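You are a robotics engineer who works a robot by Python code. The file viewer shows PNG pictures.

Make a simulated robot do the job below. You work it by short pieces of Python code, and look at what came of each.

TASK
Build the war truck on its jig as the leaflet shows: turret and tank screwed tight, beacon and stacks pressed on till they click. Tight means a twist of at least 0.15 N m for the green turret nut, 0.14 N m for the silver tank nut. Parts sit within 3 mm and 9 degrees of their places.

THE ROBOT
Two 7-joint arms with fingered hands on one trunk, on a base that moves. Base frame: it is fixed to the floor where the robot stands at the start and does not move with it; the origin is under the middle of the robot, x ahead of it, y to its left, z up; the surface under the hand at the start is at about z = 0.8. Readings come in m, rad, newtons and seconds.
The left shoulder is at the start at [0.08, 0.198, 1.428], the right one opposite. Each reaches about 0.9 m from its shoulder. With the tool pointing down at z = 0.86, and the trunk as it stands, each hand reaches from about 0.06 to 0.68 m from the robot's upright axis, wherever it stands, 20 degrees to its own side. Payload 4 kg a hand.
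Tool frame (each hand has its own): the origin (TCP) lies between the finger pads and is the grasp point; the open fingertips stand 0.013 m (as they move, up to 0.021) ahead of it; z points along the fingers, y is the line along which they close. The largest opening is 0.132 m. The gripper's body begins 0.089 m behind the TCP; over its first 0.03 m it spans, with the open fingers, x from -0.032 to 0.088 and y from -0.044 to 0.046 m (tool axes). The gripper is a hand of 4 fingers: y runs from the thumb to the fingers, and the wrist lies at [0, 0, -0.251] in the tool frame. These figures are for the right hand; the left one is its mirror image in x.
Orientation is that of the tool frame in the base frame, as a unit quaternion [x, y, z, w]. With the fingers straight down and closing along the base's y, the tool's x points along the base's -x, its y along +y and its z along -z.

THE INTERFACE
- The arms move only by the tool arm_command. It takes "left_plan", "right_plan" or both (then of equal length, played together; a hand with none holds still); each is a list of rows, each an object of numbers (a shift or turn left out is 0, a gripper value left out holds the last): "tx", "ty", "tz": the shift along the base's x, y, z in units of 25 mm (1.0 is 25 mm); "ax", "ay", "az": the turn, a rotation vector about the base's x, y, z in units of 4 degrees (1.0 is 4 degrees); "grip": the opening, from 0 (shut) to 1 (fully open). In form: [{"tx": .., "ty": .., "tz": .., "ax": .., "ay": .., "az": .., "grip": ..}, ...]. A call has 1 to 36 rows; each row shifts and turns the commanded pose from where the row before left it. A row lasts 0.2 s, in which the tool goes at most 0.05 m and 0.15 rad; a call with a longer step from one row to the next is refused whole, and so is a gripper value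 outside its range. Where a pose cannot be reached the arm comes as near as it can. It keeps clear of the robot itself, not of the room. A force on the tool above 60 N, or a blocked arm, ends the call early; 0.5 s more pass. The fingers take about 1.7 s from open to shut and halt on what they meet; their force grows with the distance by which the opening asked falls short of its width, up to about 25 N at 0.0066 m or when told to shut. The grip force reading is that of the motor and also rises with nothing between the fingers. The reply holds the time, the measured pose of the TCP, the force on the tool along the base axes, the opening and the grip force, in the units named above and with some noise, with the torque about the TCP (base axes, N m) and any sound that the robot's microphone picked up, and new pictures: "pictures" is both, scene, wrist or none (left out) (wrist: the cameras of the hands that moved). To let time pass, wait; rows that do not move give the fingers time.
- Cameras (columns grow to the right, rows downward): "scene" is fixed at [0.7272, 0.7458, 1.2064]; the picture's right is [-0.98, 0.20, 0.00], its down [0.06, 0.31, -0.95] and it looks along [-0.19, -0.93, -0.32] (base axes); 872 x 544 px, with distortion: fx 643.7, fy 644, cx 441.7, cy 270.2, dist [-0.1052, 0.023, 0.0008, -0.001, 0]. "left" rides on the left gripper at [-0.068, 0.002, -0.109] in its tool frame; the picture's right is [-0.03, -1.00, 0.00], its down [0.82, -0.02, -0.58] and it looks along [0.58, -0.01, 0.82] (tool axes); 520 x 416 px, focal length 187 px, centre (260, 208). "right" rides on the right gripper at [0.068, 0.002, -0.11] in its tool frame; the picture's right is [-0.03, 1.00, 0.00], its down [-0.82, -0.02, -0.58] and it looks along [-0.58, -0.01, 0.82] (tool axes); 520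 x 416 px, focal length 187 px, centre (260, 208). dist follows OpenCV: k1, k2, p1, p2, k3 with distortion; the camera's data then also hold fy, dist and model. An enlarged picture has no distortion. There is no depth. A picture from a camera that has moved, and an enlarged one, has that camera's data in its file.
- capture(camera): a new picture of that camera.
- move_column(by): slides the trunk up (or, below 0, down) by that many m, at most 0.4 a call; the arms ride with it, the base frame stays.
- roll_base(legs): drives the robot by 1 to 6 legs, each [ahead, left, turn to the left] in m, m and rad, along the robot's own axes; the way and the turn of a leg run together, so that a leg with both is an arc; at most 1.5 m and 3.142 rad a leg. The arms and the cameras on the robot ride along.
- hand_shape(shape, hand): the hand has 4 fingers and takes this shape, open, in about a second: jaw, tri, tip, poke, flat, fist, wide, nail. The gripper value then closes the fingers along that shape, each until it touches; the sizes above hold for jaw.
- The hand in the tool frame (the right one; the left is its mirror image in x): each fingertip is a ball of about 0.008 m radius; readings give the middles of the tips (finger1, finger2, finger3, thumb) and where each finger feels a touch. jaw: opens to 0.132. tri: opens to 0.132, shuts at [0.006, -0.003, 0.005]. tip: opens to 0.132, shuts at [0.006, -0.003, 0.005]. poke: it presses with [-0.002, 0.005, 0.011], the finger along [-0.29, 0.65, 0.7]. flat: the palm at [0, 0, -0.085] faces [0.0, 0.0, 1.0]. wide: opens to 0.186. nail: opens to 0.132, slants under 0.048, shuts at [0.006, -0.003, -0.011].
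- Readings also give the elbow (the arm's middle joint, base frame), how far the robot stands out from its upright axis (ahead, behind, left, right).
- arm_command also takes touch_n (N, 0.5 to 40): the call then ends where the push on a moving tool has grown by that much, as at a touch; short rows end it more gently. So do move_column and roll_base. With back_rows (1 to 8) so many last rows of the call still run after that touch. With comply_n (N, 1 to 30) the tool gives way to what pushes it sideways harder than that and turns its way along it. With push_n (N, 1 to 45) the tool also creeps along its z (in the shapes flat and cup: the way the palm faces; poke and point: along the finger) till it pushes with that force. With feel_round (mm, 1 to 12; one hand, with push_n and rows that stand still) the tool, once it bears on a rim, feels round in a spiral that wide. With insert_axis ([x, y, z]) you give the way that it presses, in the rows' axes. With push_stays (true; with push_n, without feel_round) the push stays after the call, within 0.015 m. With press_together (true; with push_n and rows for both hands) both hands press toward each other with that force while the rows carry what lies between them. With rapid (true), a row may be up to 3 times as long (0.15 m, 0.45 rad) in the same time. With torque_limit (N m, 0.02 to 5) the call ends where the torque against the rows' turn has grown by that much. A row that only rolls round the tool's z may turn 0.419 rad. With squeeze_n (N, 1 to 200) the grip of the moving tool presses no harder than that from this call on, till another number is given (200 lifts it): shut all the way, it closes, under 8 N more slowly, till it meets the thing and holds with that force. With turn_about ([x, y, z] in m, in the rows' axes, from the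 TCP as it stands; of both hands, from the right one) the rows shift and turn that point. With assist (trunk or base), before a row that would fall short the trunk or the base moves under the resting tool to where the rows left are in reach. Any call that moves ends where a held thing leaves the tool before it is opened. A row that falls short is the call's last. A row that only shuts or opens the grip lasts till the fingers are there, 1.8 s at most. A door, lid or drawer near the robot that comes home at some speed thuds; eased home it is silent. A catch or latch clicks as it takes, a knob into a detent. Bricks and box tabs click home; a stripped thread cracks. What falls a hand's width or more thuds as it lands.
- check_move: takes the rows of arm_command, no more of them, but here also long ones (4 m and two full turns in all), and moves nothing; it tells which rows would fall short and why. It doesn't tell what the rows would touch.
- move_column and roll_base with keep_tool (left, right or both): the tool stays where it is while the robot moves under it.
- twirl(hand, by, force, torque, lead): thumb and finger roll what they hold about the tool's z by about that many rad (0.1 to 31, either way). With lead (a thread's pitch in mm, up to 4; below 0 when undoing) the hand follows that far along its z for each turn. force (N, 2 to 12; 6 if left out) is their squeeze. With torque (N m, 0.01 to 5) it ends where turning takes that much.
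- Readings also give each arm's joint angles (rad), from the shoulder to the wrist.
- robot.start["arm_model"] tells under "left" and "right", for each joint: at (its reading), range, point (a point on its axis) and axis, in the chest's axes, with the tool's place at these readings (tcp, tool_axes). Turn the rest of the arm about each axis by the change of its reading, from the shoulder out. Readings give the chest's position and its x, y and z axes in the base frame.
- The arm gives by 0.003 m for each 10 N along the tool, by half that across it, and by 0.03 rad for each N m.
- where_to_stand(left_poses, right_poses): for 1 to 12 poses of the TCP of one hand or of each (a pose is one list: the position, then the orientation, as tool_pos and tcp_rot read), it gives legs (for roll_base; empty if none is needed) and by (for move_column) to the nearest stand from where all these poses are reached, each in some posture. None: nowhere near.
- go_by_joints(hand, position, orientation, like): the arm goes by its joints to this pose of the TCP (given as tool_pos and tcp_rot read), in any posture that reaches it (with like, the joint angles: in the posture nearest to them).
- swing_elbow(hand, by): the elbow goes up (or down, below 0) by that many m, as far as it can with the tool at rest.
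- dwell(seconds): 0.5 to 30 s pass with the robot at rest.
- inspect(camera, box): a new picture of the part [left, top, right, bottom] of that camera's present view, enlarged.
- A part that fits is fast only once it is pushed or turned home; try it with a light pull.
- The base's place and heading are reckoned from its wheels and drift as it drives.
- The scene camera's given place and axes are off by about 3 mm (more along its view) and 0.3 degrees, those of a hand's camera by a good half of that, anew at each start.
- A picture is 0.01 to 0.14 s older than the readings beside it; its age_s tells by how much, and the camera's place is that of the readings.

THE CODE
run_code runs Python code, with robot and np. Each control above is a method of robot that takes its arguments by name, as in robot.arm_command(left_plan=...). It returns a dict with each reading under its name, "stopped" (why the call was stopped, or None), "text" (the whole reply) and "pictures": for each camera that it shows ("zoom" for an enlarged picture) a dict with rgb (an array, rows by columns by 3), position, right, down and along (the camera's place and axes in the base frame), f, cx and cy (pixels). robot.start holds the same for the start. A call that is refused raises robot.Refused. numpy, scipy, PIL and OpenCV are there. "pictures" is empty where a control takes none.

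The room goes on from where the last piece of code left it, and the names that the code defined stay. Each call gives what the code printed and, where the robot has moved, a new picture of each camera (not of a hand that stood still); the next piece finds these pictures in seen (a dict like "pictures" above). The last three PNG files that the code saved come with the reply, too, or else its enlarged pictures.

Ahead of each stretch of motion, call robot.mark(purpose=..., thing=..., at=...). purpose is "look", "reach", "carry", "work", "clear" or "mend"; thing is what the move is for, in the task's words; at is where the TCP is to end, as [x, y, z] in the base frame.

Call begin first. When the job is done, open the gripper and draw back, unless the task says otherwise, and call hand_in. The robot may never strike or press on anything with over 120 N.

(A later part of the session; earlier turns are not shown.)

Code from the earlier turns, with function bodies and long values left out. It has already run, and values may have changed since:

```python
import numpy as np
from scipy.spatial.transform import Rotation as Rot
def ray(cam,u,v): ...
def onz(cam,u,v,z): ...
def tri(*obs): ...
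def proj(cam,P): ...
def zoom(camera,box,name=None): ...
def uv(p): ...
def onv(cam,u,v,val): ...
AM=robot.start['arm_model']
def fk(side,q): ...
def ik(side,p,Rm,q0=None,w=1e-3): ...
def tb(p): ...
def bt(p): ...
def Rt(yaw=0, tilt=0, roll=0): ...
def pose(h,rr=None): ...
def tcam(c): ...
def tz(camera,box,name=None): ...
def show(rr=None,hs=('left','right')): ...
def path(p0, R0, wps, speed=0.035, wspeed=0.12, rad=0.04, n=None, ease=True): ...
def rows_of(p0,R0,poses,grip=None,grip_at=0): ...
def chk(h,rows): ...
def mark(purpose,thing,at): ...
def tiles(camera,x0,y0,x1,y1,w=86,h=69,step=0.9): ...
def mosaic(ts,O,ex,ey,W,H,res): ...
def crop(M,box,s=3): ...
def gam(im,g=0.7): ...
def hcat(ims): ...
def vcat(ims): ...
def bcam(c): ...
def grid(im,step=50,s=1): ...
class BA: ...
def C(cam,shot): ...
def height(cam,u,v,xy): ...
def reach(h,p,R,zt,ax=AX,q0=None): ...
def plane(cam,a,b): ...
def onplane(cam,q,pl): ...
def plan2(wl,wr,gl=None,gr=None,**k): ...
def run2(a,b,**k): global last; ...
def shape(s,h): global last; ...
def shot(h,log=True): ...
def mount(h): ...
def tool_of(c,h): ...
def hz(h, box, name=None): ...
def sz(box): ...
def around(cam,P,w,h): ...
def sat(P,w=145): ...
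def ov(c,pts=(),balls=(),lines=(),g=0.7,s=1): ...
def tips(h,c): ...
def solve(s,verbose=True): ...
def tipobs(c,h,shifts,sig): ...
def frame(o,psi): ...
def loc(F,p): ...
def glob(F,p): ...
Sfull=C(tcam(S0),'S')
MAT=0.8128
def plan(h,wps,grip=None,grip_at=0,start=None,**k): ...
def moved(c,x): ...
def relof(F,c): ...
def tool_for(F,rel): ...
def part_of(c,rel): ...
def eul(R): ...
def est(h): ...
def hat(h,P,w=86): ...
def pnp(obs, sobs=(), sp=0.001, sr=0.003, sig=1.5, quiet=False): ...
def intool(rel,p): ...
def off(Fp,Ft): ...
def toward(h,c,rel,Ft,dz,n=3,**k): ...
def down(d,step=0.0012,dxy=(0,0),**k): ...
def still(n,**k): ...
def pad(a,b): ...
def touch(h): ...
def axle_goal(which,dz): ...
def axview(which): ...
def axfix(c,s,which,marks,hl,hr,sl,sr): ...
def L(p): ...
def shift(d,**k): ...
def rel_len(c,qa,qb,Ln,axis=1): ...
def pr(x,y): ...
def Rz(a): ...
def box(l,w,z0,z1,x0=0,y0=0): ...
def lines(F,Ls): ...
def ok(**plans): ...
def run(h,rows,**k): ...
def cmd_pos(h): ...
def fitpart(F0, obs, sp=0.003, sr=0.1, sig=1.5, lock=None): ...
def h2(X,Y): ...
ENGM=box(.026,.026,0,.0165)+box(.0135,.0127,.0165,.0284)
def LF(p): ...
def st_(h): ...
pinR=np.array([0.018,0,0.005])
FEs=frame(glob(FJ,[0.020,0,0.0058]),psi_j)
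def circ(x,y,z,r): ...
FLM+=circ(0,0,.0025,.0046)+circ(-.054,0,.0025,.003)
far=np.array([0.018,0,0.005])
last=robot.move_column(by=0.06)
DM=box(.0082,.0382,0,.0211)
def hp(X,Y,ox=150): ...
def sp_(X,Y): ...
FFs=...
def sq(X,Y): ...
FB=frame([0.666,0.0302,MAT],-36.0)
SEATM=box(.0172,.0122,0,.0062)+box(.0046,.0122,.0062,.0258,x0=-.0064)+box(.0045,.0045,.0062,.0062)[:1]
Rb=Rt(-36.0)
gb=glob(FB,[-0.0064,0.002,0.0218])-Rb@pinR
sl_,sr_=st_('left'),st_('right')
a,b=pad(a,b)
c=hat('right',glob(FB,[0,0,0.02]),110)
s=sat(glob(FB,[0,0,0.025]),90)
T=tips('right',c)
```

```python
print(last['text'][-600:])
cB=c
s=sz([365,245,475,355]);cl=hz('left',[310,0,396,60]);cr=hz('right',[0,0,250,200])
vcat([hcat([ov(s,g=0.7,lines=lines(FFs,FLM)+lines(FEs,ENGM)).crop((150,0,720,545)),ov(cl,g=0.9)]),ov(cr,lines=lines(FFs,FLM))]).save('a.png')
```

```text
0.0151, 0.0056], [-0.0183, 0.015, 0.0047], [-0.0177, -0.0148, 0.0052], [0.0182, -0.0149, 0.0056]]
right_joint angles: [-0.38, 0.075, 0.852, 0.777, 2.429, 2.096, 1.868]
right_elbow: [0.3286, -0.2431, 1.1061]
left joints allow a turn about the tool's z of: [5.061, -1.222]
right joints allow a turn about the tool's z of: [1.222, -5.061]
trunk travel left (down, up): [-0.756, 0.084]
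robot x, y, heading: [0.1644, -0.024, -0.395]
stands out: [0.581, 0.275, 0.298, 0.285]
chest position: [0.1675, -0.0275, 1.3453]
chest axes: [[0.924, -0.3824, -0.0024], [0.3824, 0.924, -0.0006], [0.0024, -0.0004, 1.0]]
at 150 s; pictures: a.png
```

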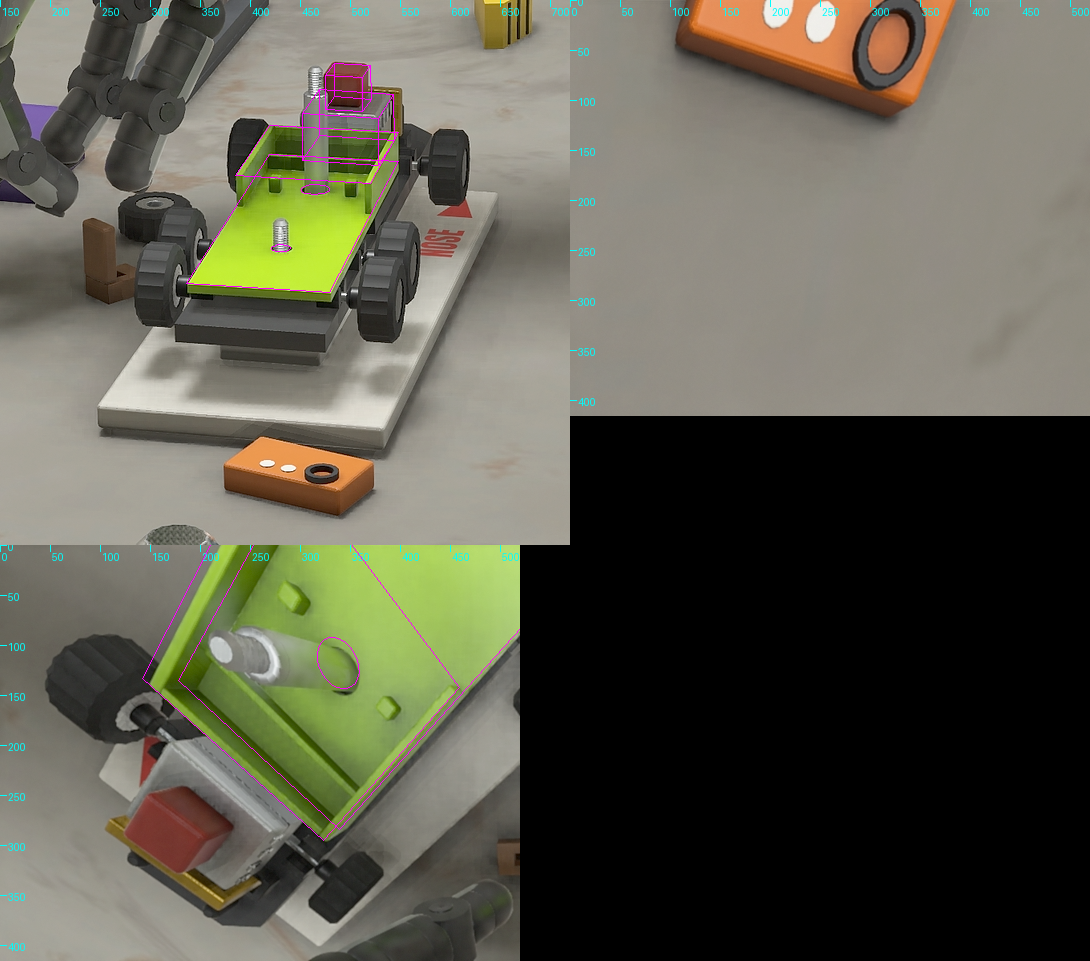

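```python
Q=[onz(s,*q,MAT+0.0088) for q in [(374,459),(411,436),(524,459),(492,485)]];print(Q,np.mean(Q,0))
dl=(Q[2]+Q[3]-Q[0]-Q[1])/2;du=(Q[0]+Q[3]-Q[1]-Q[2])/2;print(np.linalg.norm(dl),np.linalg.norm(du),np.degrees(np.arctan2(dl[1],dl[0])),np.degrees(np.arctan2(du[1],du[0])))
ang=np.arctan2(dl[1],dl[0]);ey=np.array([np.cos(ang),np.sin(ang),0]);ex=np.array([0,0,-1.]);ez=np.cross(ex,ey);print(ez)
FD=(np.mean(Q,0)-[0,0,0.0044]-ez*0.01055,np.array([ex,ey,ez]).T)
yawd=np.degrees(np.arctan2(ez[1],ez[0]));Rp=Rt(yawd);print(yawd)
pp=glob(FD,[0,0,0.0172]);pp[2]=MAT+0.0095;gp=pp-Rp@far
rel=relof(FD,dict(tp=gp,tR=Rp))
Ft=frame(glob(FFs,[0.0245,0,0.0025]),1.7)
for resid in (0,5,8):
    Fr=(Ft[0],Ft[1]@Rot.from_euler('y',resid,degrees=True).as_matrix());pt,Rg=tool_for(Fr,rel)
    for q0 in ([0.1,0,0.5,1.5,2.6,1.5,2.8],[0.1,0,0.5,1.5,2.6,1.5,-2.8],[0.1,0,0.5,1.5,-2.6,-1.5,0],[0.1,0.5,0.5,1.0,2.6,1.5,0]):
        q,e,pts=reach('left',pt,Rg,1.345,q0=q0);print(resid,pt,round(e,4),q.round(2),pts[3].round(2),pts[5].round(2))
```

```text
[array([0.5931, 0.1698, 0.8216]), array([0.5866, 0.1522, 0.8216]), array([0.551 , 0.1612, 0.8216]), array([0.5562, 0.1801, 0.8216])] [0.5717 0.1658 0.8216]
0.03752771847878688 0.01914640139279989 165.15521479171642 72.19144445067526
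[0.2562 0.9666 0.    ]
75.1552147917164
0 [0.5979 0.0194 0.8905] 0.1558 [ 0.13  0.91 -0.21  0.24  2.83  2.83  1.08] [0.5  0.27 1.14] [0.73 0.3  0.93]
0 [0.5979 0.0194 0.8905] 0.2138 [-0.39  0.1  -0.21  2.29  2.83  2.1  -2.97] [0.27 0.23 1.01] [0.52 0.12 1.15]
0 [0.5979 0.0194 0.8905] 0.1487 [-0.12  0.71 -0.42  0.06 -2.83 -2.83  0.16] [0.43 0.22 1.07] [0.5  0.21 0.77]
0 [0.5979 0.0194 0.8905] 0.0 [ 0.09 -0.04  0.32  0.95  2.21 -1.99  0.32] [0.31 0.25 1.03] [0.59 0.27 0.89]
5 [0.598  0.0163 0.8912] 0.1471 [ 0.03  0.41 -0.21  1.53  2.83  2.83  1.9 ] [0.37 0.24 1.03] [0.68 0.25 1.05]
5 [0.598  0.0163 0.8912] 0.1976 [-0.4   0.1  -0.21  2.27  2.83  2.08 -2.97] [0.27 0.23 1.01] [0.52 0.12 1.15]
5 [0.598  0.0163 0.8912] 0.1643 [-0.13  0.71 -0.42  0.06 -2.83 -2.83  0.14] [0.43 0.22 1.07] [0.5  0.21 0.77]
5 [0.598  0.0163 0.8912] 0.0 [ 0.08 -0.12  0.42  0.99  2.1  -1.94  0.36] [0.3  0.24 1.03] [0.59 0.27 0.91]
8 [0.5981 0.0144 0.8915] 0.14 [ 0.02  0.39 -0.21  1.58  2.83  2.83  1.94] [0.37 0.24 1.03] [0.68 0.25 1.05]
8 [0.5981 0.0144 0.8915] 0.1879 [-0.41  0.1  -0.21  2.27  2.83  2.07 -2.97] [0.27 0.23 1.01] [0.52 0.12 1.15]
8 [0.5981 0.0144 0.8915] 0.1739 [-0.13  0.71 -0.42  0.06 -2.83 -2.83  0.13] [0.43 0.22 1.07] [0.5  0.21 0.77]
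8 [0.5981 0.0144 0.8915] 0.0 [ 0.07 -0.16  0.48  1.01  2.04 -1.92  0.38] [0.3  0.24 1.03] [0.59 0.26 0.93]
at 150 s; pictures: none, as the robot has not moved
```

```python
Fr=(Ft[0],Ft[1]@Rot.from_euler('y',6,degrees=True).as_matrix());pt,Rg=tool_for(Fr,rel)
rng=np.random.default_rng(0);rg=np.array(AM['left']['range']);sols=[]
for i in range(25):
    q,e,pts=reach('left',pt,Rg,1.345,q0=rng.uniform(rg[:,0],rg[:,1]))
    if e<1e-3: sols.append(q.round(2))
for q in sorted(sols,key=lambda q:q[5]): print(q)
sl_=st_('left');up=gp+[0,0,0.07]
def seq(start,wps): return rows_of(start[0],start[1],[(np.array(p),R) for p,R in wps])
def interp(Ra,Rb,t): return Rot.from_rotvec(Rot.from_matrix(Rb@Ra.T).as_rotvec()*t).as_matrix()@Ra
# yaw first, lean after
w1=[((sl_[0]+up)/2,Rt((265+yawd)/2)),(up,Rt(yawd))]+[(up+(pt+[0,0.02,0.06]-up)*t,Rt(yawd+(271.7-yawd)*min(1,t*1.6),0,-84*max(0,(t-0.3)/0.7))) for t in np.linspace(0,1,21)[1:]]+[(pt,Rg)]
print(robot.check_move(left_plan=seq(sl_,w1))['text'].split('\n')[0])
w2=w1[:2]+[(up+(pt+[0,0.02,0.06]-up)*t,Rt(yawd+(271.7-yawd)*t,0,-84*t)) for t in np.linspace(0,1,21)[1:]]+[(pt,Rg)]
print(robot.check_move(left_plan=seq(sl_,w2))['text'].split('\n')[0])
w3=w1[:2]+[(up+(pt+[0,0.02,0.06]-up)*t,Rt(yawd+(-88.3-yawd)*t,0,-84*t)) for t in np.linspace(0,1,21)[1:]]+[(pt,Rg)]
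print(robot.check_move(left_plan=seq(sl_,w3))['text'].split('\n')[0])
```

```text
[ 0.07 -0.08  0.31  1.1   2.09 -1.94  0.39]
[ 0.07 -0.1   0.37  1.06  2.09 -1.94  0.38]
[ 0.07 -0.18  0.57  0.89  2.08 -1.93  0.33]
[ 0.07 -0.26  1.2   0.06  2.06 -1.88  0.03]
left hand would fall short: row 15, 16, 17, 18, 19, 20, 21, 22, 23 (row 15: joint 5 at its end (1 is at the shoulder); short by 0.003 m and 0.052 rad; another posture of the arm reaches the last pose; with assist the robot looks for a place from which the rows are in reach)
left hand would fall short: row 13, 14, 15, 16, 17, 18, 19, 20, 21, 22, 23 (row 13: joint 5 at its end (1 is at the shoulder); short by 0.01 m and 0.209 rad; another posture of the arm reaches the last pose; with assist the robot looks for a place from which the rows are in reach)
left hand would fall short: row 13, 14, 15, 16, 17, 18, 19, 20, 21, 22, 23 (row 13: joint 5 at its end (1 is at the shoulder); short by 0.009 m and 0.157 rad; another posture of the arm reaches the last pose; with assist the robot looks for a place from which the rows are in reach)
at 150 s; pictures: scene
```

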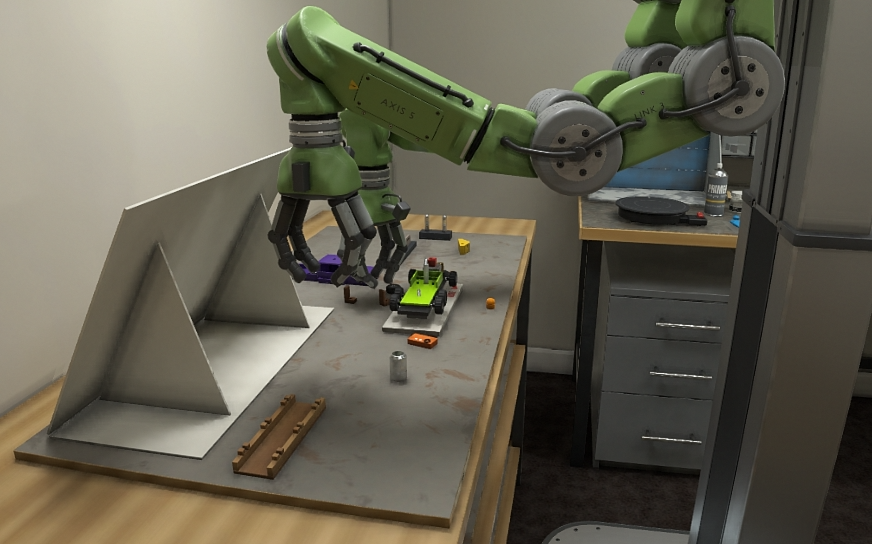

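```python
dd=glob(FB,[-0.0064,0.0018,0.0218])-cB['tR']@pinR-cB['tp'];print(dd)
mark('reach','first seat',cB['tp']+dd)
run('right',[shift([dd[0],dd[1],dd[2]*0.25]),shift([0,0,dd[2]*0.35]),shift([0,0,dd[2]*0.27]),shift([0,0,dd[2]*0.13])],touch_n=4)
c=hat('right',glob(FB,[0,0,0.02]),90);T=tips('right',c)
ov(c,balls=[(t_,0.008) for t_ in T],lines=lines(FB,SEATM),g=0.6).save('a.png')
```

```text
[-0.0016  0.0021 -0.0183]
t 151.4 stopped: None
right [0.685  0.0265 0.8414] yaw,pitch,roll [-35.8  -0.1   0.2] F [ 0.1 -0.2  0.2] M [-0.01  0.03  0.  ] w 0.0148 gf 0.0 q [-0.39  0.09  0.8   0.78  2.46  2.04  1.91]
["right joints allow a turn about the tool's z of: [1.047, -5.061]"]
at 151 s; pictures: scene, right, a.png
```

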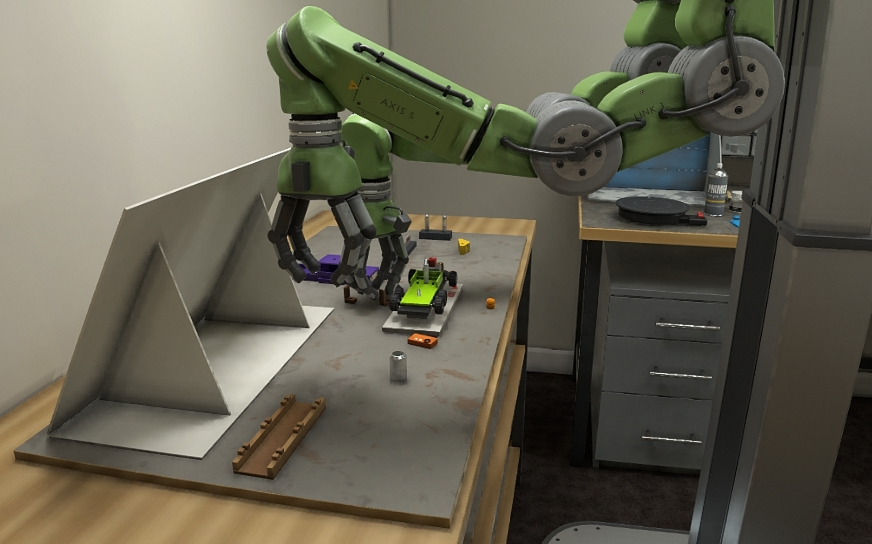

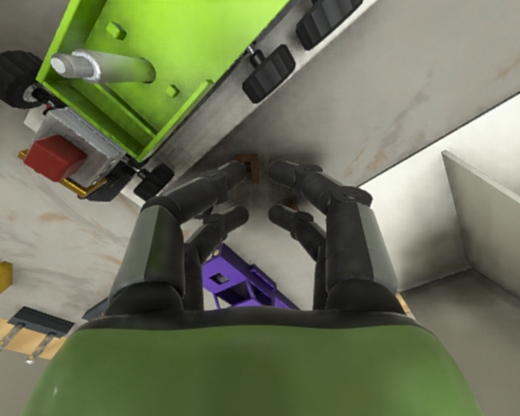

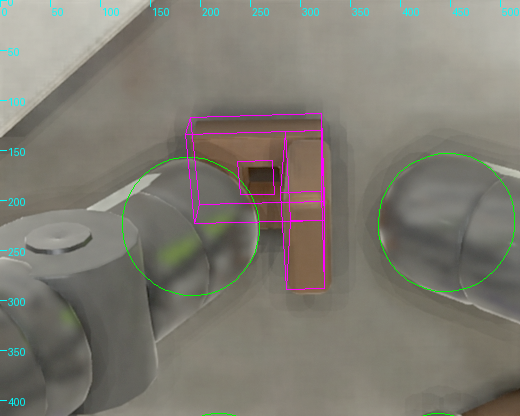

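```python
import inspect as _i
c=robot.capture(camera='scene')
from PIL import Image
Image.fromarray(c['pictures']['scene']['rgb']).save('s.png')
```

```text
at 151 s; pictures: s.png
```

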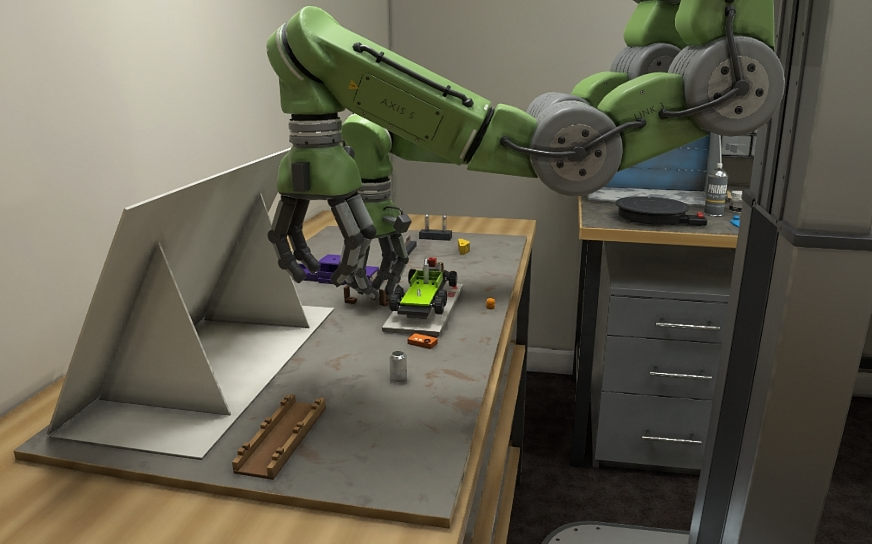

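```python
c=hat('right',glob(FB,[-.0064,0,.02]),140)
s=sat(FD[0],145)
im=hcat([ov(c,balls=[(t,.008) for t in tips('right',c)]),ov(s)])
im.save('a.png')
show()
```

```text
t 151.4 stopped: None
left [0.6614 0.2877 0.9601] yaw,pitch,roll [-95.2   0.5  -0.2] F [ 1.1  0.5 -0.5] M [-0.03 -0.04 -0.02] w 0.0347 gf 0.1 q [ 0.12 -0.14  1.08  1.09  1.94  2.76  1.72]
right [0.685  0.0265 0.8414] yaw,pitch,roll [-35.8  -0.1   0.2] F [ 0.1 -0.2  0.2] M [-0.01  0.03  0.  ] w 0.0148 gf 0.0 q [-0.39  0.09  0.8   0.78  2.46  2.04  1.91]
at 151 s; pictures: a.png
```

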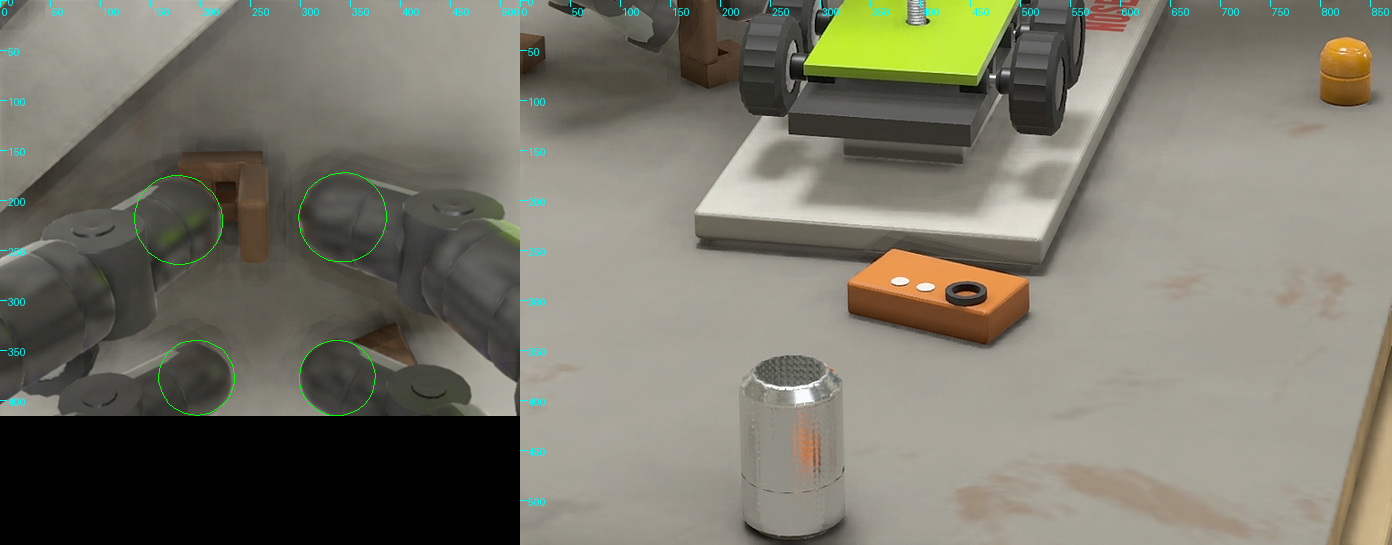

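```python
mark('reach','seat',pose('right')[0])
run('right',[dict(grip=0.0)],squeeze_n=8)
touch('right')
c=hat('right',glob(FB,[-.0064,0,.02]),86)
s=sat(glob(FB,[0,0,.015]),145)
hcat([ov(c,balls=[(t,.008) for t in tips('right',c)],lines=lines(FB,SEATM),s=2),ov(s,lines=lines(FB,SEATM))]).save('a.png')
cB=c
```

```text
t 152.5 stopped: None
right [0.6851 0.0264 0.8416] yaw,pitch,roll [-35.8  -0.1   0.2] F [-0.  -0.4  0.2] M [-0.02  0.02 -0.02] w 0.0 gf 7.1 q [-0.39  0.09  0.8   0.78  2.46  2.04  1.91]
["right joints allow a turn about the tool's z of: [1.047, -5.061]"]
[[0.0179, 0.0111, 0.0046], [-0.0184, 0.0066, 0.0057], [-0.0179, -0.0082, 0.0063], [0.0183, -0.009, 0.0056]] ['right_touch: [[0.0178, 0.0044, 0.0046], -, -, [0.0183, -0.0021, 0.0065]]']
at 153 s; pictures: scene, right, a.png
```

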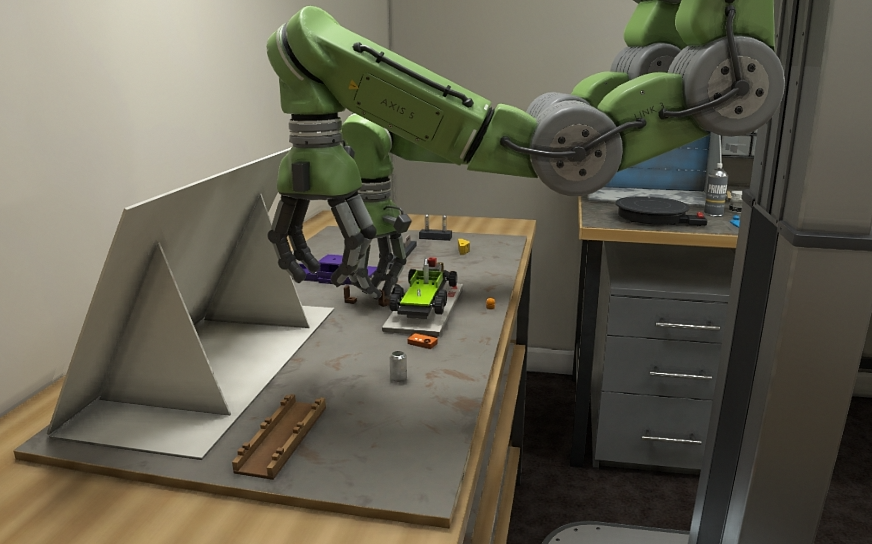

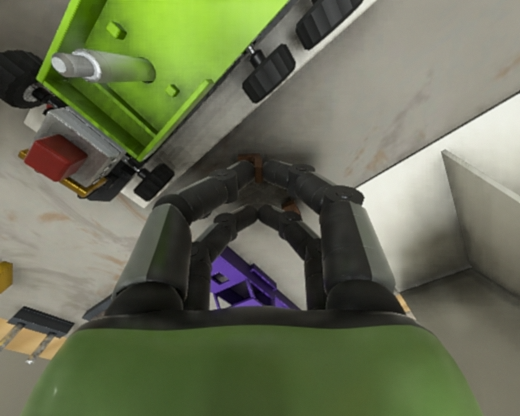

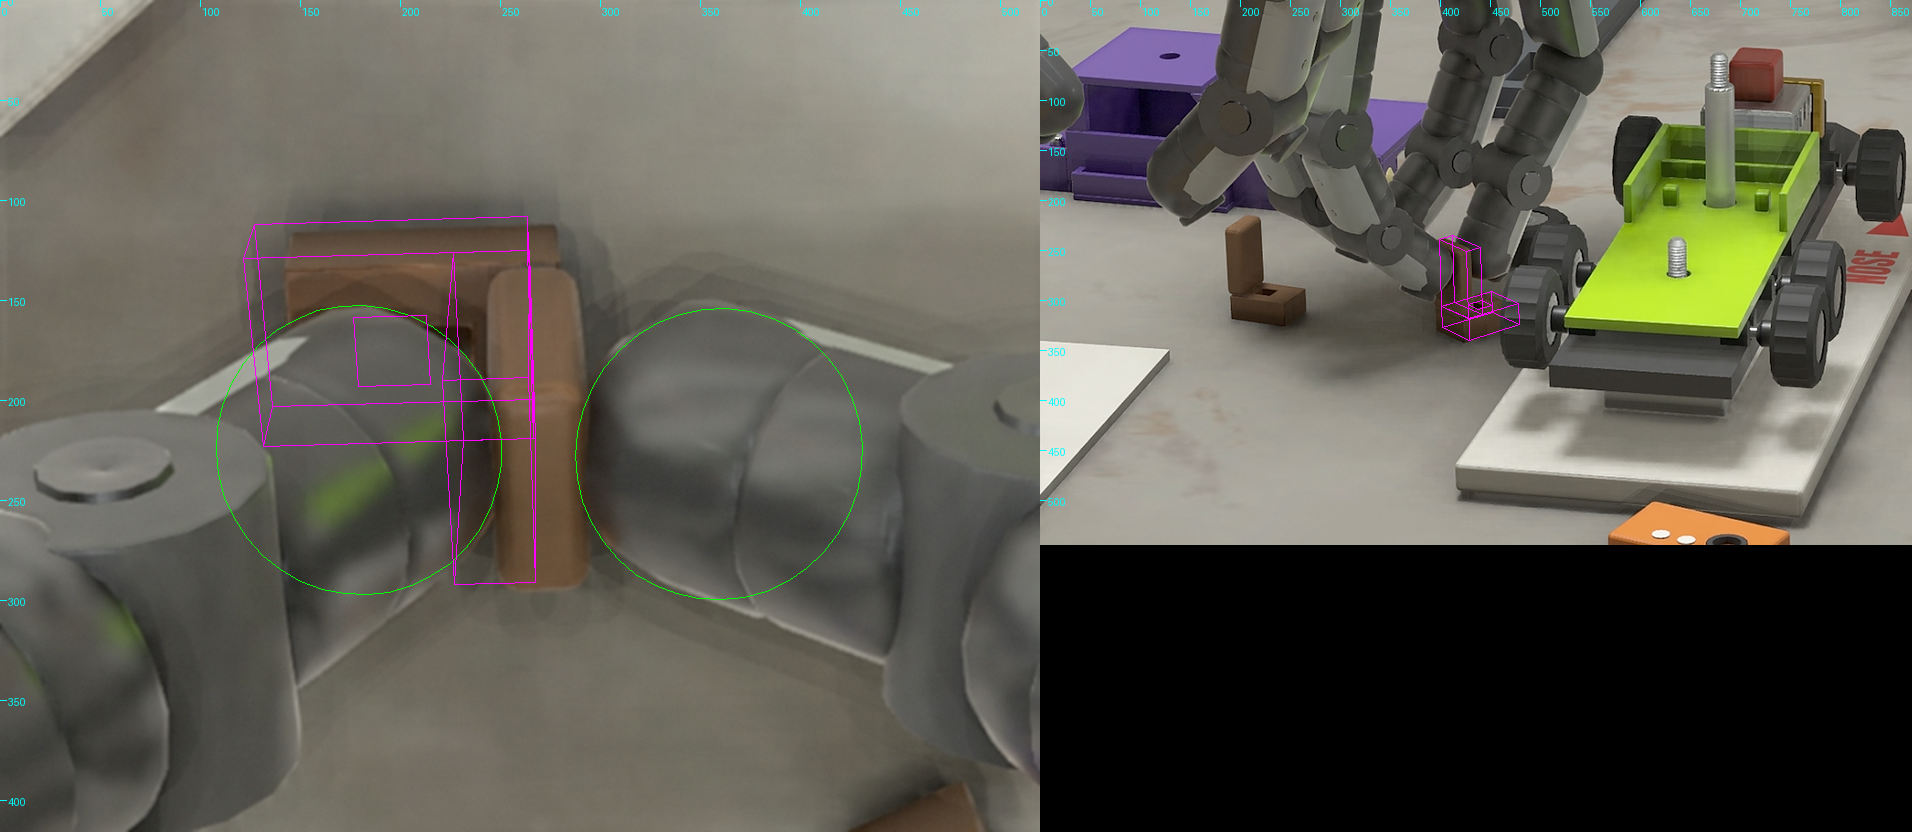

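```python
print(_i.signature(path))
dv=np.array([0.2562,0.9666,0]);ax_=np.array([0.9666,-0.2562,0])   # top-edge direction, long axis
def lean(deg): return Rot.from_rotvec(ax_*np.radians(deg)).as_matrix()
print('lean 50 takes up to',lean(50)@[0,0,1])
pl0,Rl0=st_('left');pr0,Rr0=st_('right')
E=np.array([0.55,0.215,MAT])
pin0=np.array([0,0,0.0095])+dv*0.0171
for wp in [(0.64,-0.13,0.93),(0.68,-0.16,0.93),(0.70,-0.08,0.92),(0.70,-0.02,0.91)]:
  for th in (50,60):
    R50=lean(th)@Rp;p50=E+lean(th)@pin0-R50@far
    R90=R50;p90=E+lean(90)@pin0-R90@far
    a=rows_of(pl0,Rl0,[(gp+[0,0,.06],Rt(170)),(gp+[0,0,.02],Rp),(gp,Rp),(gp+[0,0,.02],Rp),(p50,R50),(p90,R90)])
    b=rows_of(pr0,Rr0,[(pr0+[0,0,.06],Rr0),(np.array(wp),Rt(0))])
    a,b=pad(a,b)
    print(wp,th,robot.check_move(left_plan=a,right_plan=b)['text'][:300])
Image.new('RGB',(8,8)).save('a.png')
```

```text
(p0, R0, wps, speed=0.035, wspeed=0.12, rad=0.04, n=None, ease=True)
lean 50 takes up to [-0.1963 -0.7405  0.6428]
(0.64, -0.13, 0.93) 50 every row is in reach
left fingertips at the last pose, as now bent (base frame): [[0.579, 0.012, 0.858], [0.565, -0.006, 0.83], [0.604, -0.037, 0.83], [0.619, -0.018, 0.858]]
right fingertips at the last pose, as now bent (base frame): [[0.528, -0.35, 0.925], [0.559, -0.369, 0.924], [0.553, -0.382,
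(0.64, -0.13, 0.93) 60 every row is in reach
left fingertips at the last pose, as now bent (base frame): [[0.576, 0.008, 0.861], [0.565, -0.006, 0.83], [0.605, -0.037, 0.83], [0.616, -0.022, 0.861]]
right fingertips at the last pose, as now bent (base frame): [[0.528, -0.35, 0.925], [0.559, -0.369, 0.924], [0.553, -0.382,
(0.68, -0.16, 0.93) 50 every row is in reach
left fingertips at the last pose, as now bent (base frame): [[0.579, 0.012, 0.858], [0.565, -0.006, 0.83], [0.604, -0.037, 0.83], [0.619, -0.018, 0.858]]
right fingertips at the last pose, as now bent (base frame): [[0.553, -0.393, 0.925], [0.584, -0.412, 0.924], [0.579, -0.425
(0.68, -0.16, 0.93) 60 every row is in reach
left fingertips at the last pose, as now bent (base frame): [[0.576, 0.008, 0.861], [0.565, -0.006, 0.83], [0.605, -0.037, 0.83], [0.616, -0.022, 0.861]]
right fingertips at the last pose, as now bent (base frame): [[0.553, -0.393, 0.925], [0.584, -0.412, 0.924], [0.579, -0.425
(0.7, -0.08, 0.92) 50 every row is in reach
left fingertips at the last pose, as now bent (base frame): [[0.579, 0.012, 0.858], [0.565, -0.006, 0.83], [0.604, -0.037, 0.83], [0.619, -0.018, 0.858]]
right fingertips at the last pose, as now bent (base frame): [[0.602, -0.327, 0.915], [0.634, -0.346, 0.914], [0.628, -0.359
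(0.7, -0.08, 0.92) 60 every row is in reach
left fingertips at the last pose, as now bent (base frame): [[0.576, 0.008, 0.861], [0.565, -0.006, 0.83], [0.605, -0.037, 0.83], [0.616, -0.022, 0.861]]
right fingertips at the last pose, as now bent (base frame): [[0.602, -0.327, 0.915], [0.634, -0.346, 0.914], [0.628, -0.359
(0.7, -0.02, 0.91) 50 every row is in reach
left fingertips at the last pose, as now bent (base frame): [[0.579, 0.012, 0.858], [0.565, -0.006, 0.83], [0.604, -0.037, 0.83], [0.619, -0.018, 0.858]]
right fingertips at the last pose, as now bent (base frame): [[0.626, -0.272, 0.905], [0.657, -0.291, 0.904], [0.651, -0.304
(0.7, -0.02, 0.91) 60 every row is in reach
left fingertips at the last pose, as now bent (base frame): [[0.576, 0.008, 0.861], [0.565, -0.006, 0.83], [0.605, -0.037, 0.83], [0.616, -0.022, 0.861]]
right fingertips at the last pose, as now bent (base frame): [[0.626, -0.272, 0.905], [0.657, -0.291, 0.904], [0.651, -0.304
at 153 s; pictures: scene, a.png
```

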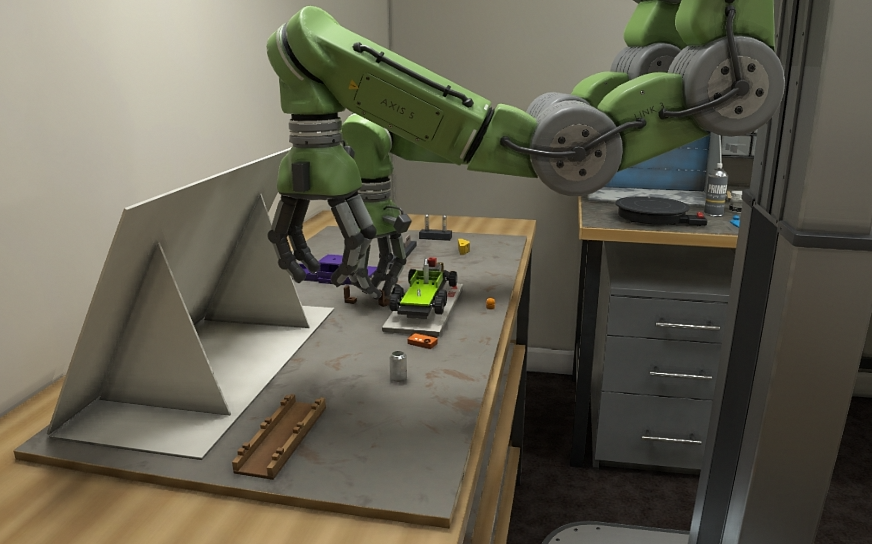

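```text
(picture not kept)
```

```python
hov=gp+[0,0,0.017]
a=rows_of(pl0,Rl0,path(pl0,Rl0,[(np.array([0.62,0.24,0.935]),Rt(170)),(gp+[0,0,0.065],Rt(80)),(hov,Rp)],speed=0.035,wspeed=0.135,rad=0.03),grip=0.39,grip_at=2)
b=rows_of(pr0,Rr0,path(pr0,Rr0,[(pr0+[0,0,0.06],Rr0),(np.array([0.66,-0.14,0.93]),Rt(0))],speed=0.018,rad=0.03))
print(len(a),len(b))
a,b=pad(a,b)
if ok(left_plan=a,right_plan=b):
    mark('mend','dashboard',hov)
    run2(a,b)
    touch('right');touch('left')
    c=hat('left',glob(FD,[0,0,.01]),140)
    s=sat(glob(FD,[0,0,.01]),145)
    hcat([ov(c,balls=[(t,.008) for t in tips('left',c)],lines=lines(FD,DM),s=2),ov(s,balls=[(t,.008) for t in tips('left',c)],lines=lines(FD,DM))]).save('a.png')
```

```text
27 15
t 159.2 stopped: None
left [0.5798 0.1925 0.8433] yaw,pitch,roll [75.1  0.5 -0. ] F [-0.1  0.2  0.3] M [0.03 0.   0.  ] w 0.0519 gf 0.0 q [-0.14 -0.64  1.33  0.96  2.46  2.04 -0.81]
right [ 0.661  -0.1406  0.9308] yaw,pitch,roll [-0.2 -0.2 -0.4] F [0.4 1.  0.1] M [0.03 0.   0.01] w 0.0 gf 7.7 q [-0.04 -0.32  1.36  0.79  2.28  2.32  0.77]
["left joints allow a turn about the tool's z of: [2.269, -4.014]", "right joints allow a turn about the tool's z of: [2.618, -3.84]"]
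[[0.0179, 0.0094, 0.0056], [-0.0173, 0.0048, 0.0052], [-0.0178, -0.0066, 0.0048], [0.0176, -0.0068, 0.0048]] ['right_touch: [[0.0176, 0.0036, 0.0051], -, -, [0.0179, -0.0006, 0.0058]]']
[[-0.0178, 0.0345, 0.0041], [0.0176, 0.0338, 0.005], [0.0172, -0.0338, 0.0048], [-0.0185, -0.034, 0.0054]] []
at 159 s; pictures: scene, right, left, a.png
```

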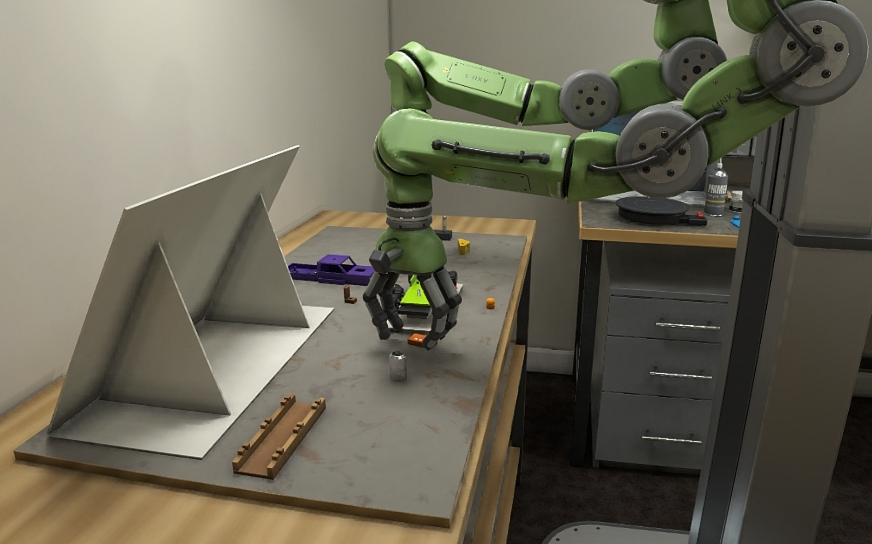

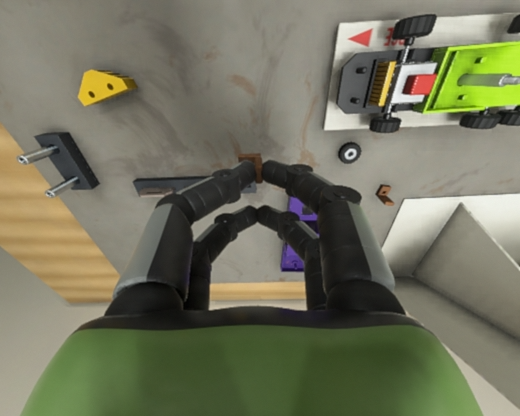

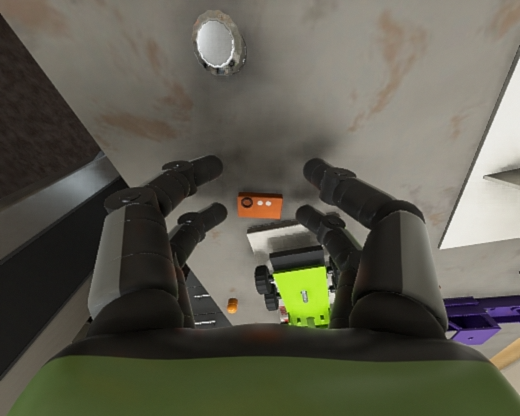

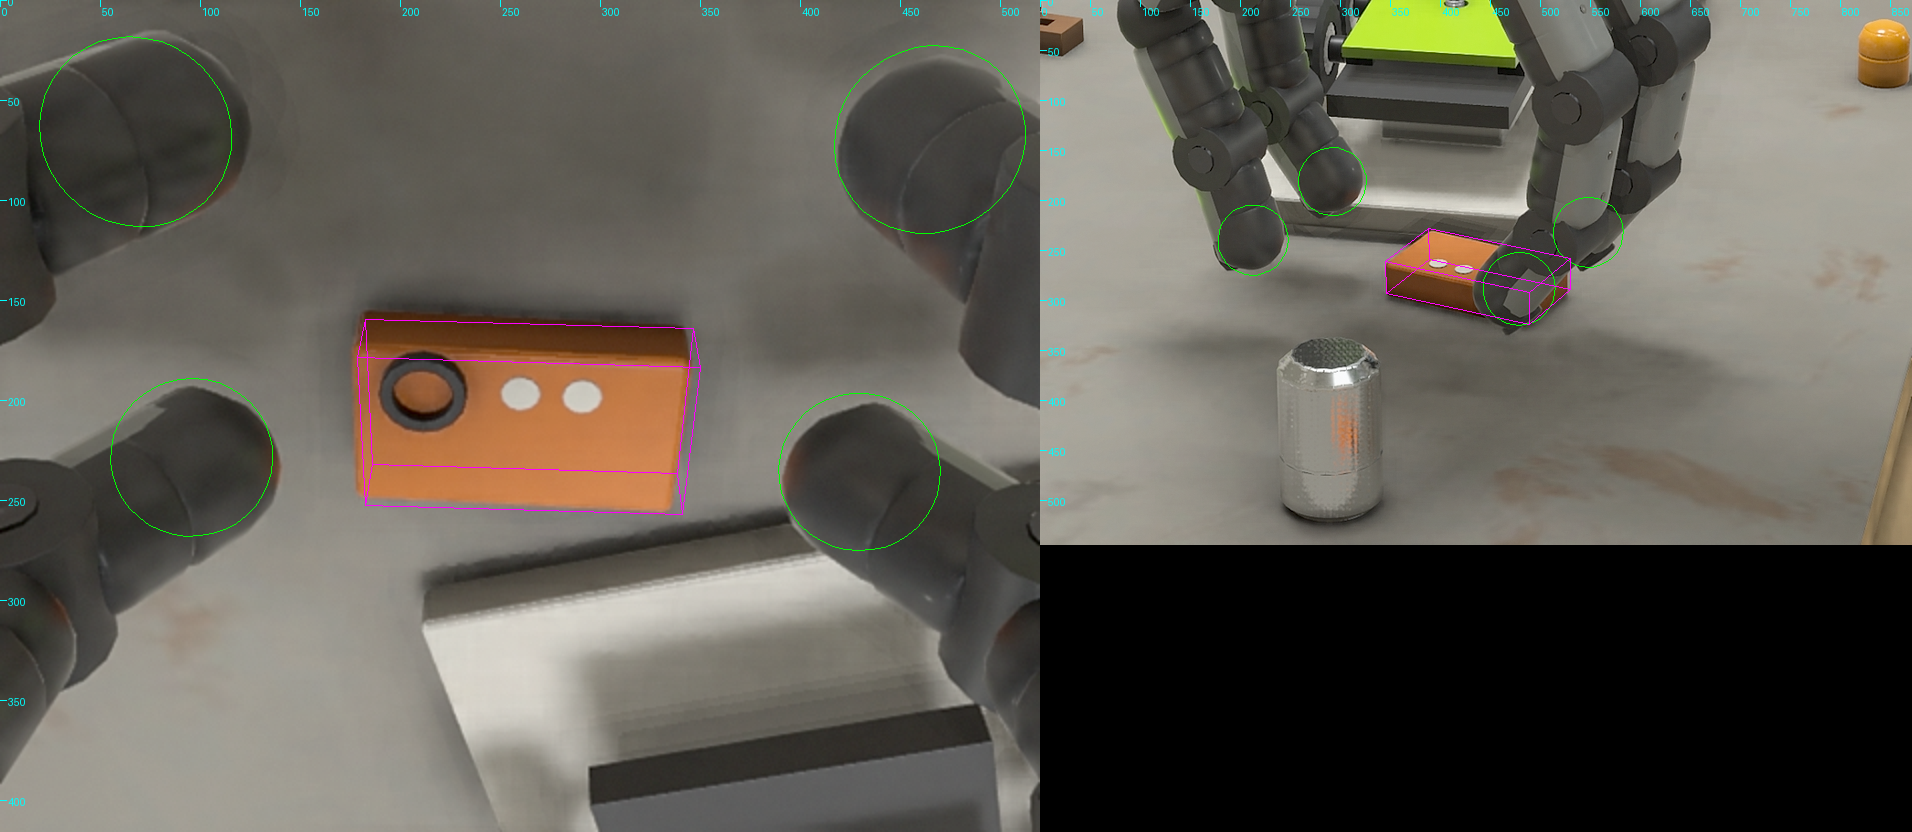

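```python
obs=[(c,(-4.3,19.1,21.1),None,(177,172.5)),(c,(-4.3,-19.1,21.1),None,(345,178)),(c,(-4.3,-19.1,0),None,(336,256.5)),(c,(-4.3,19.1,0),None,(178.5,248.5)),(c,(4.3,19.1,21.1),None,(182,155)),(c,(4.3,-19.1,21.1),None,(346,160))]
F1=fitpart(FD,obs,sp=[0.003,0.003,0.0005],sr=[0.005,0.005,0.1])
off(F1,FD)
tgt=glob(F1,[0,0,0.0165]);tgt[2]=MAT+0.0095
Rg=Rt(np.degrees(np.arctan2(F1[1][1,2],F1[1][0,2])))
pg=tgt-Rg@far
print(c['tp'],eul(c['tR']),pg,eul(Rg),cmd_pos('left'))
Image.new('RGB',(8,8)).save('a.png')
```

```text
fit res [-0.9  0.8  3.   2.7  1.9 -1.8  0.1 -0.4 -1.7 -1.4 -1.3  0.7]
part vs place: mm [0.22 0.91 1.06] deg [ 1.    0.09 -0.02]
[0.5786 0.1919 0.8438] [75.04  0.47 -0.05] [0.5778 0.1901 0.8273] [74.16  0.   -0.  ] [0.5781 0.19   0.8447]
at 159 s; pictures: scene, a.png
```

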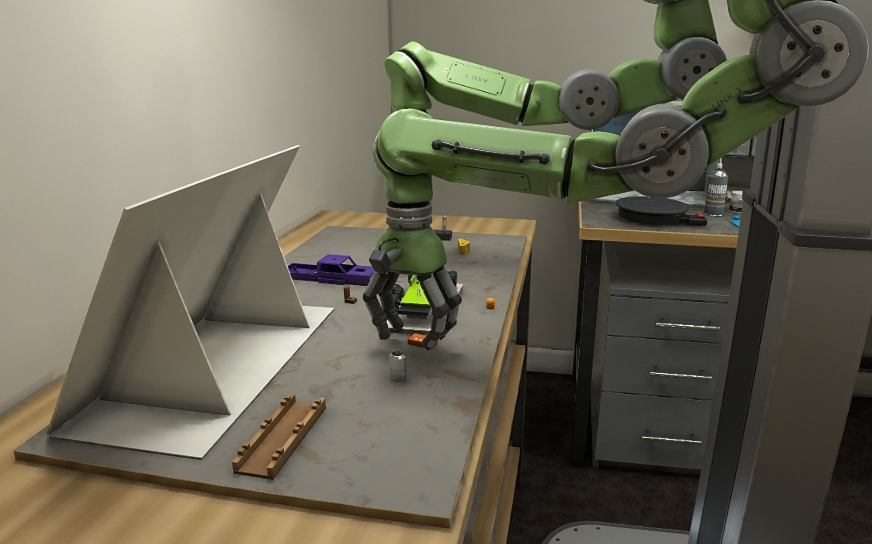

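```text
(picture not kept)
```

```python
mark('mend','dashboard',pg)
rows=down(0.012,0.004,dxy=(-0.0006,-0.0015))+down(0.0065,0.0011)
run('left',rows,touch_n=2.0)
touch('left')
c=hat('left',glob(F1,[0,0,.01]),110)
s=sat(glob(F1,[0,0,.01]),145)
hcat([ov(c,balls=[(t,.008) for t in tips('left',c)],lines=lines(F1,DM),s=2),ov(s,balls=[(t,.008) for t in tips('left',c)],lines=lines(F1,DM))]).save('a.png')
print(c['tp'],cmd_pos('left'))
```

```text
t 161.2 stopped: None
left [0.5789 0.1887 0.8267] yaw,pitch,roll [75.1  0.5 -0. ] F [-0.2  1.2  1.9] M [-0.02 -0.06  0.03] w 0.0519 gf 0.0 q [-0.14 -0.62  1.28  0.96  2.49  1.98 -0.77]
["left joints allow a turn about the tool's z of: [2.269, -3.84]"]
[[-0.0178, 0.0345, 0.0041], [0.0176, 0.0338, 0.005], [0.0172, -0.0338, 0.0048], [-0.0185, -0.034, 0.0054]] ['left_touch: [-, -, [0.0167, -0.034, 0.0142], -]']
[0.5787 0.1891 0.8261] [0.5774 0.1884 0.826 ]
at 161 s; pictures: scene, left, a.png
```

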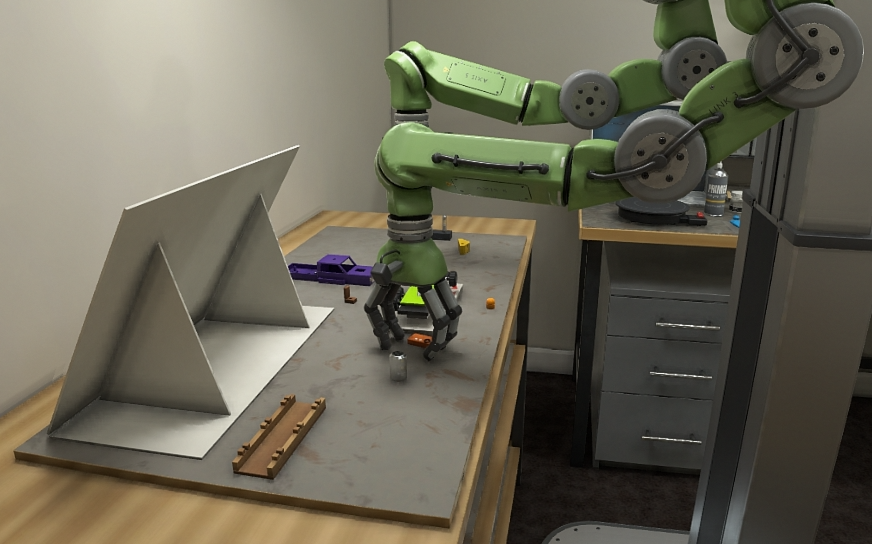

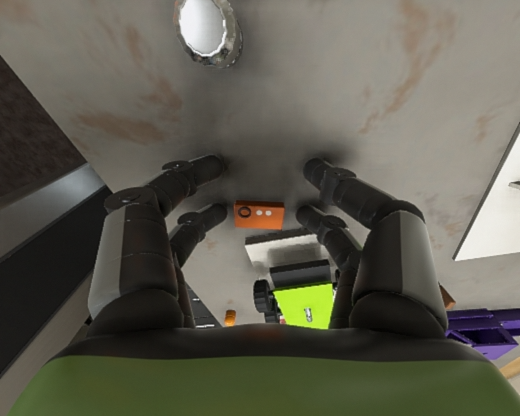

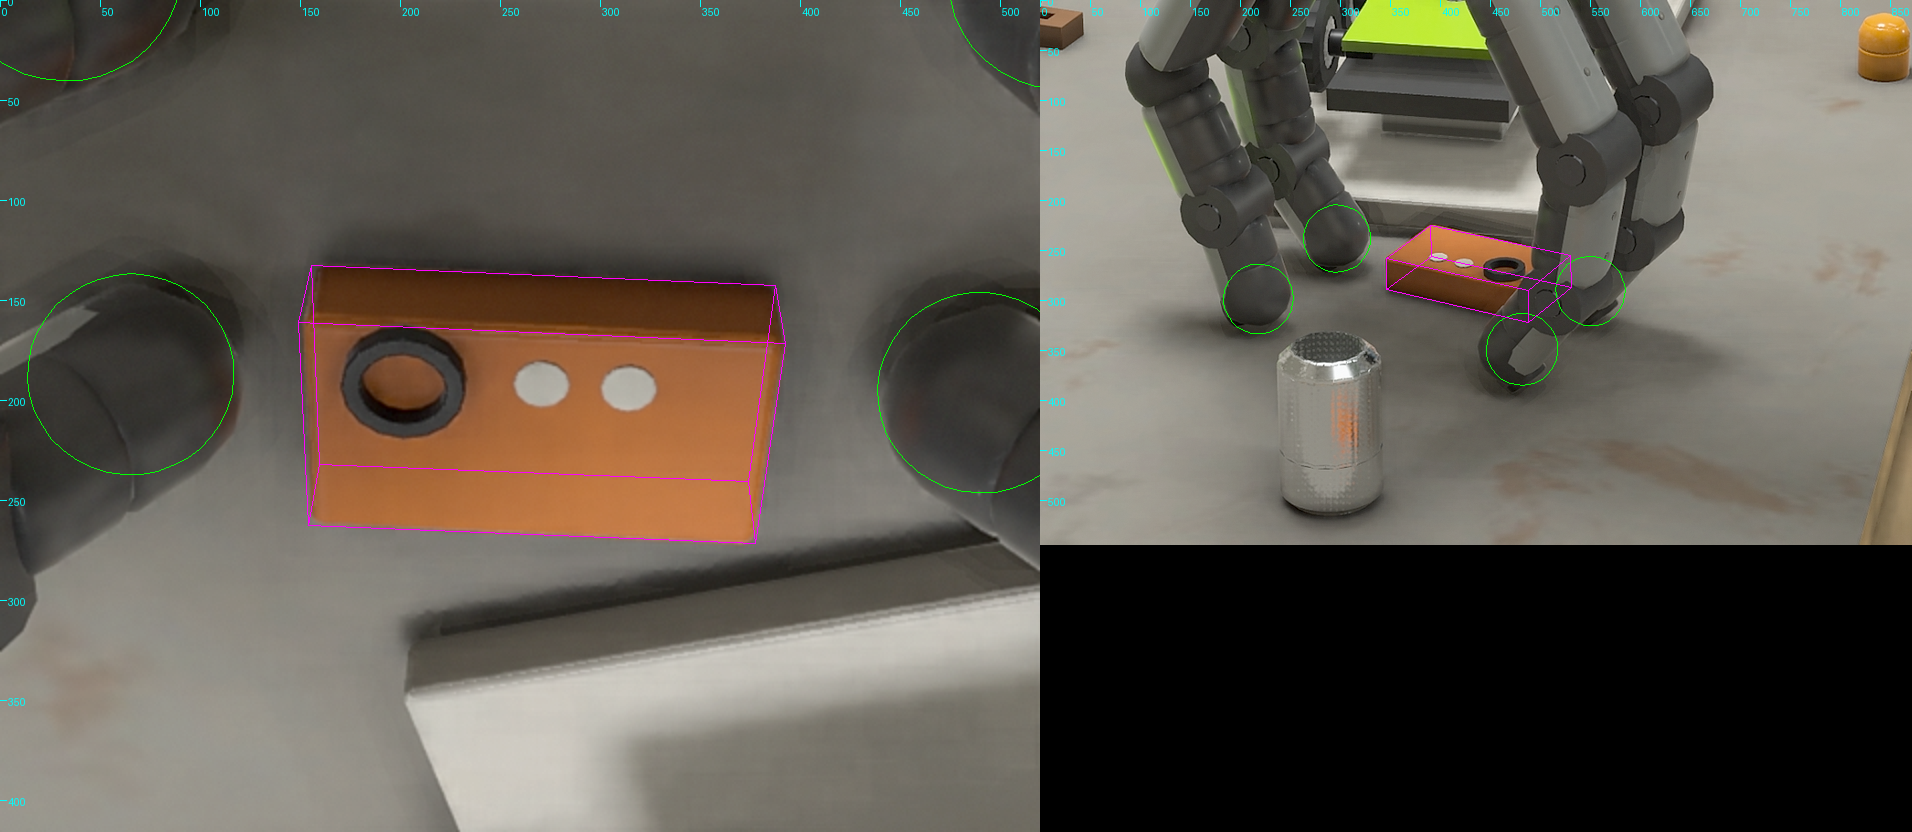

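```python
run('left',[shift([-0.0009,0.0003,0.0002],grip=0.24),dict(grip=0.24)],squeeze_n=5)
touch('left')
c=hat('left',glob(F1,[0,0,.01]),110)
s=sat(glob(F1,[0,0,.01]),145)
hcat([ov(c,balls=[(t,.008) for t in tips('left',c)],lines=lines(F1,DM),s=2),ov(s,balls=[(t,.008) for t in tips('left',c)],lines=lines(F1,DM))]).save('a.png')
print(c['tp'],cmd_pos('left'))
```

```text
t 162.7 stopped: None
left [0.5771 0.1889 0.8274] yaw,pitch,roll [75.1  0.5 -0. ] F [-0.2  0.   0.4] M [-0.01  0.04  0.01] w 0.0331 gf 0.0 q [-0.14 -0.62  1.28  0.96  2.49  1.98 -0.78]
["left joints allow a turn about the tool's z of: [2.269, -3.84]"]
[[-0.0177, 0.0229, 0.0048], [0.0182, 0.0255, 0.006], [0.0177, -0.0262, 0.0057], [-0.0184, -0.0241, 0.0054]] ['left_touch: [-, [0.0193, 0.0194, 0.0063], [0.0181, -0.0191, 0.0058], -]']
[0.5765 0.189  0.8272] [0.576  0.189  0.8267]
at 163 s; pictures: scene, left, a.png
```

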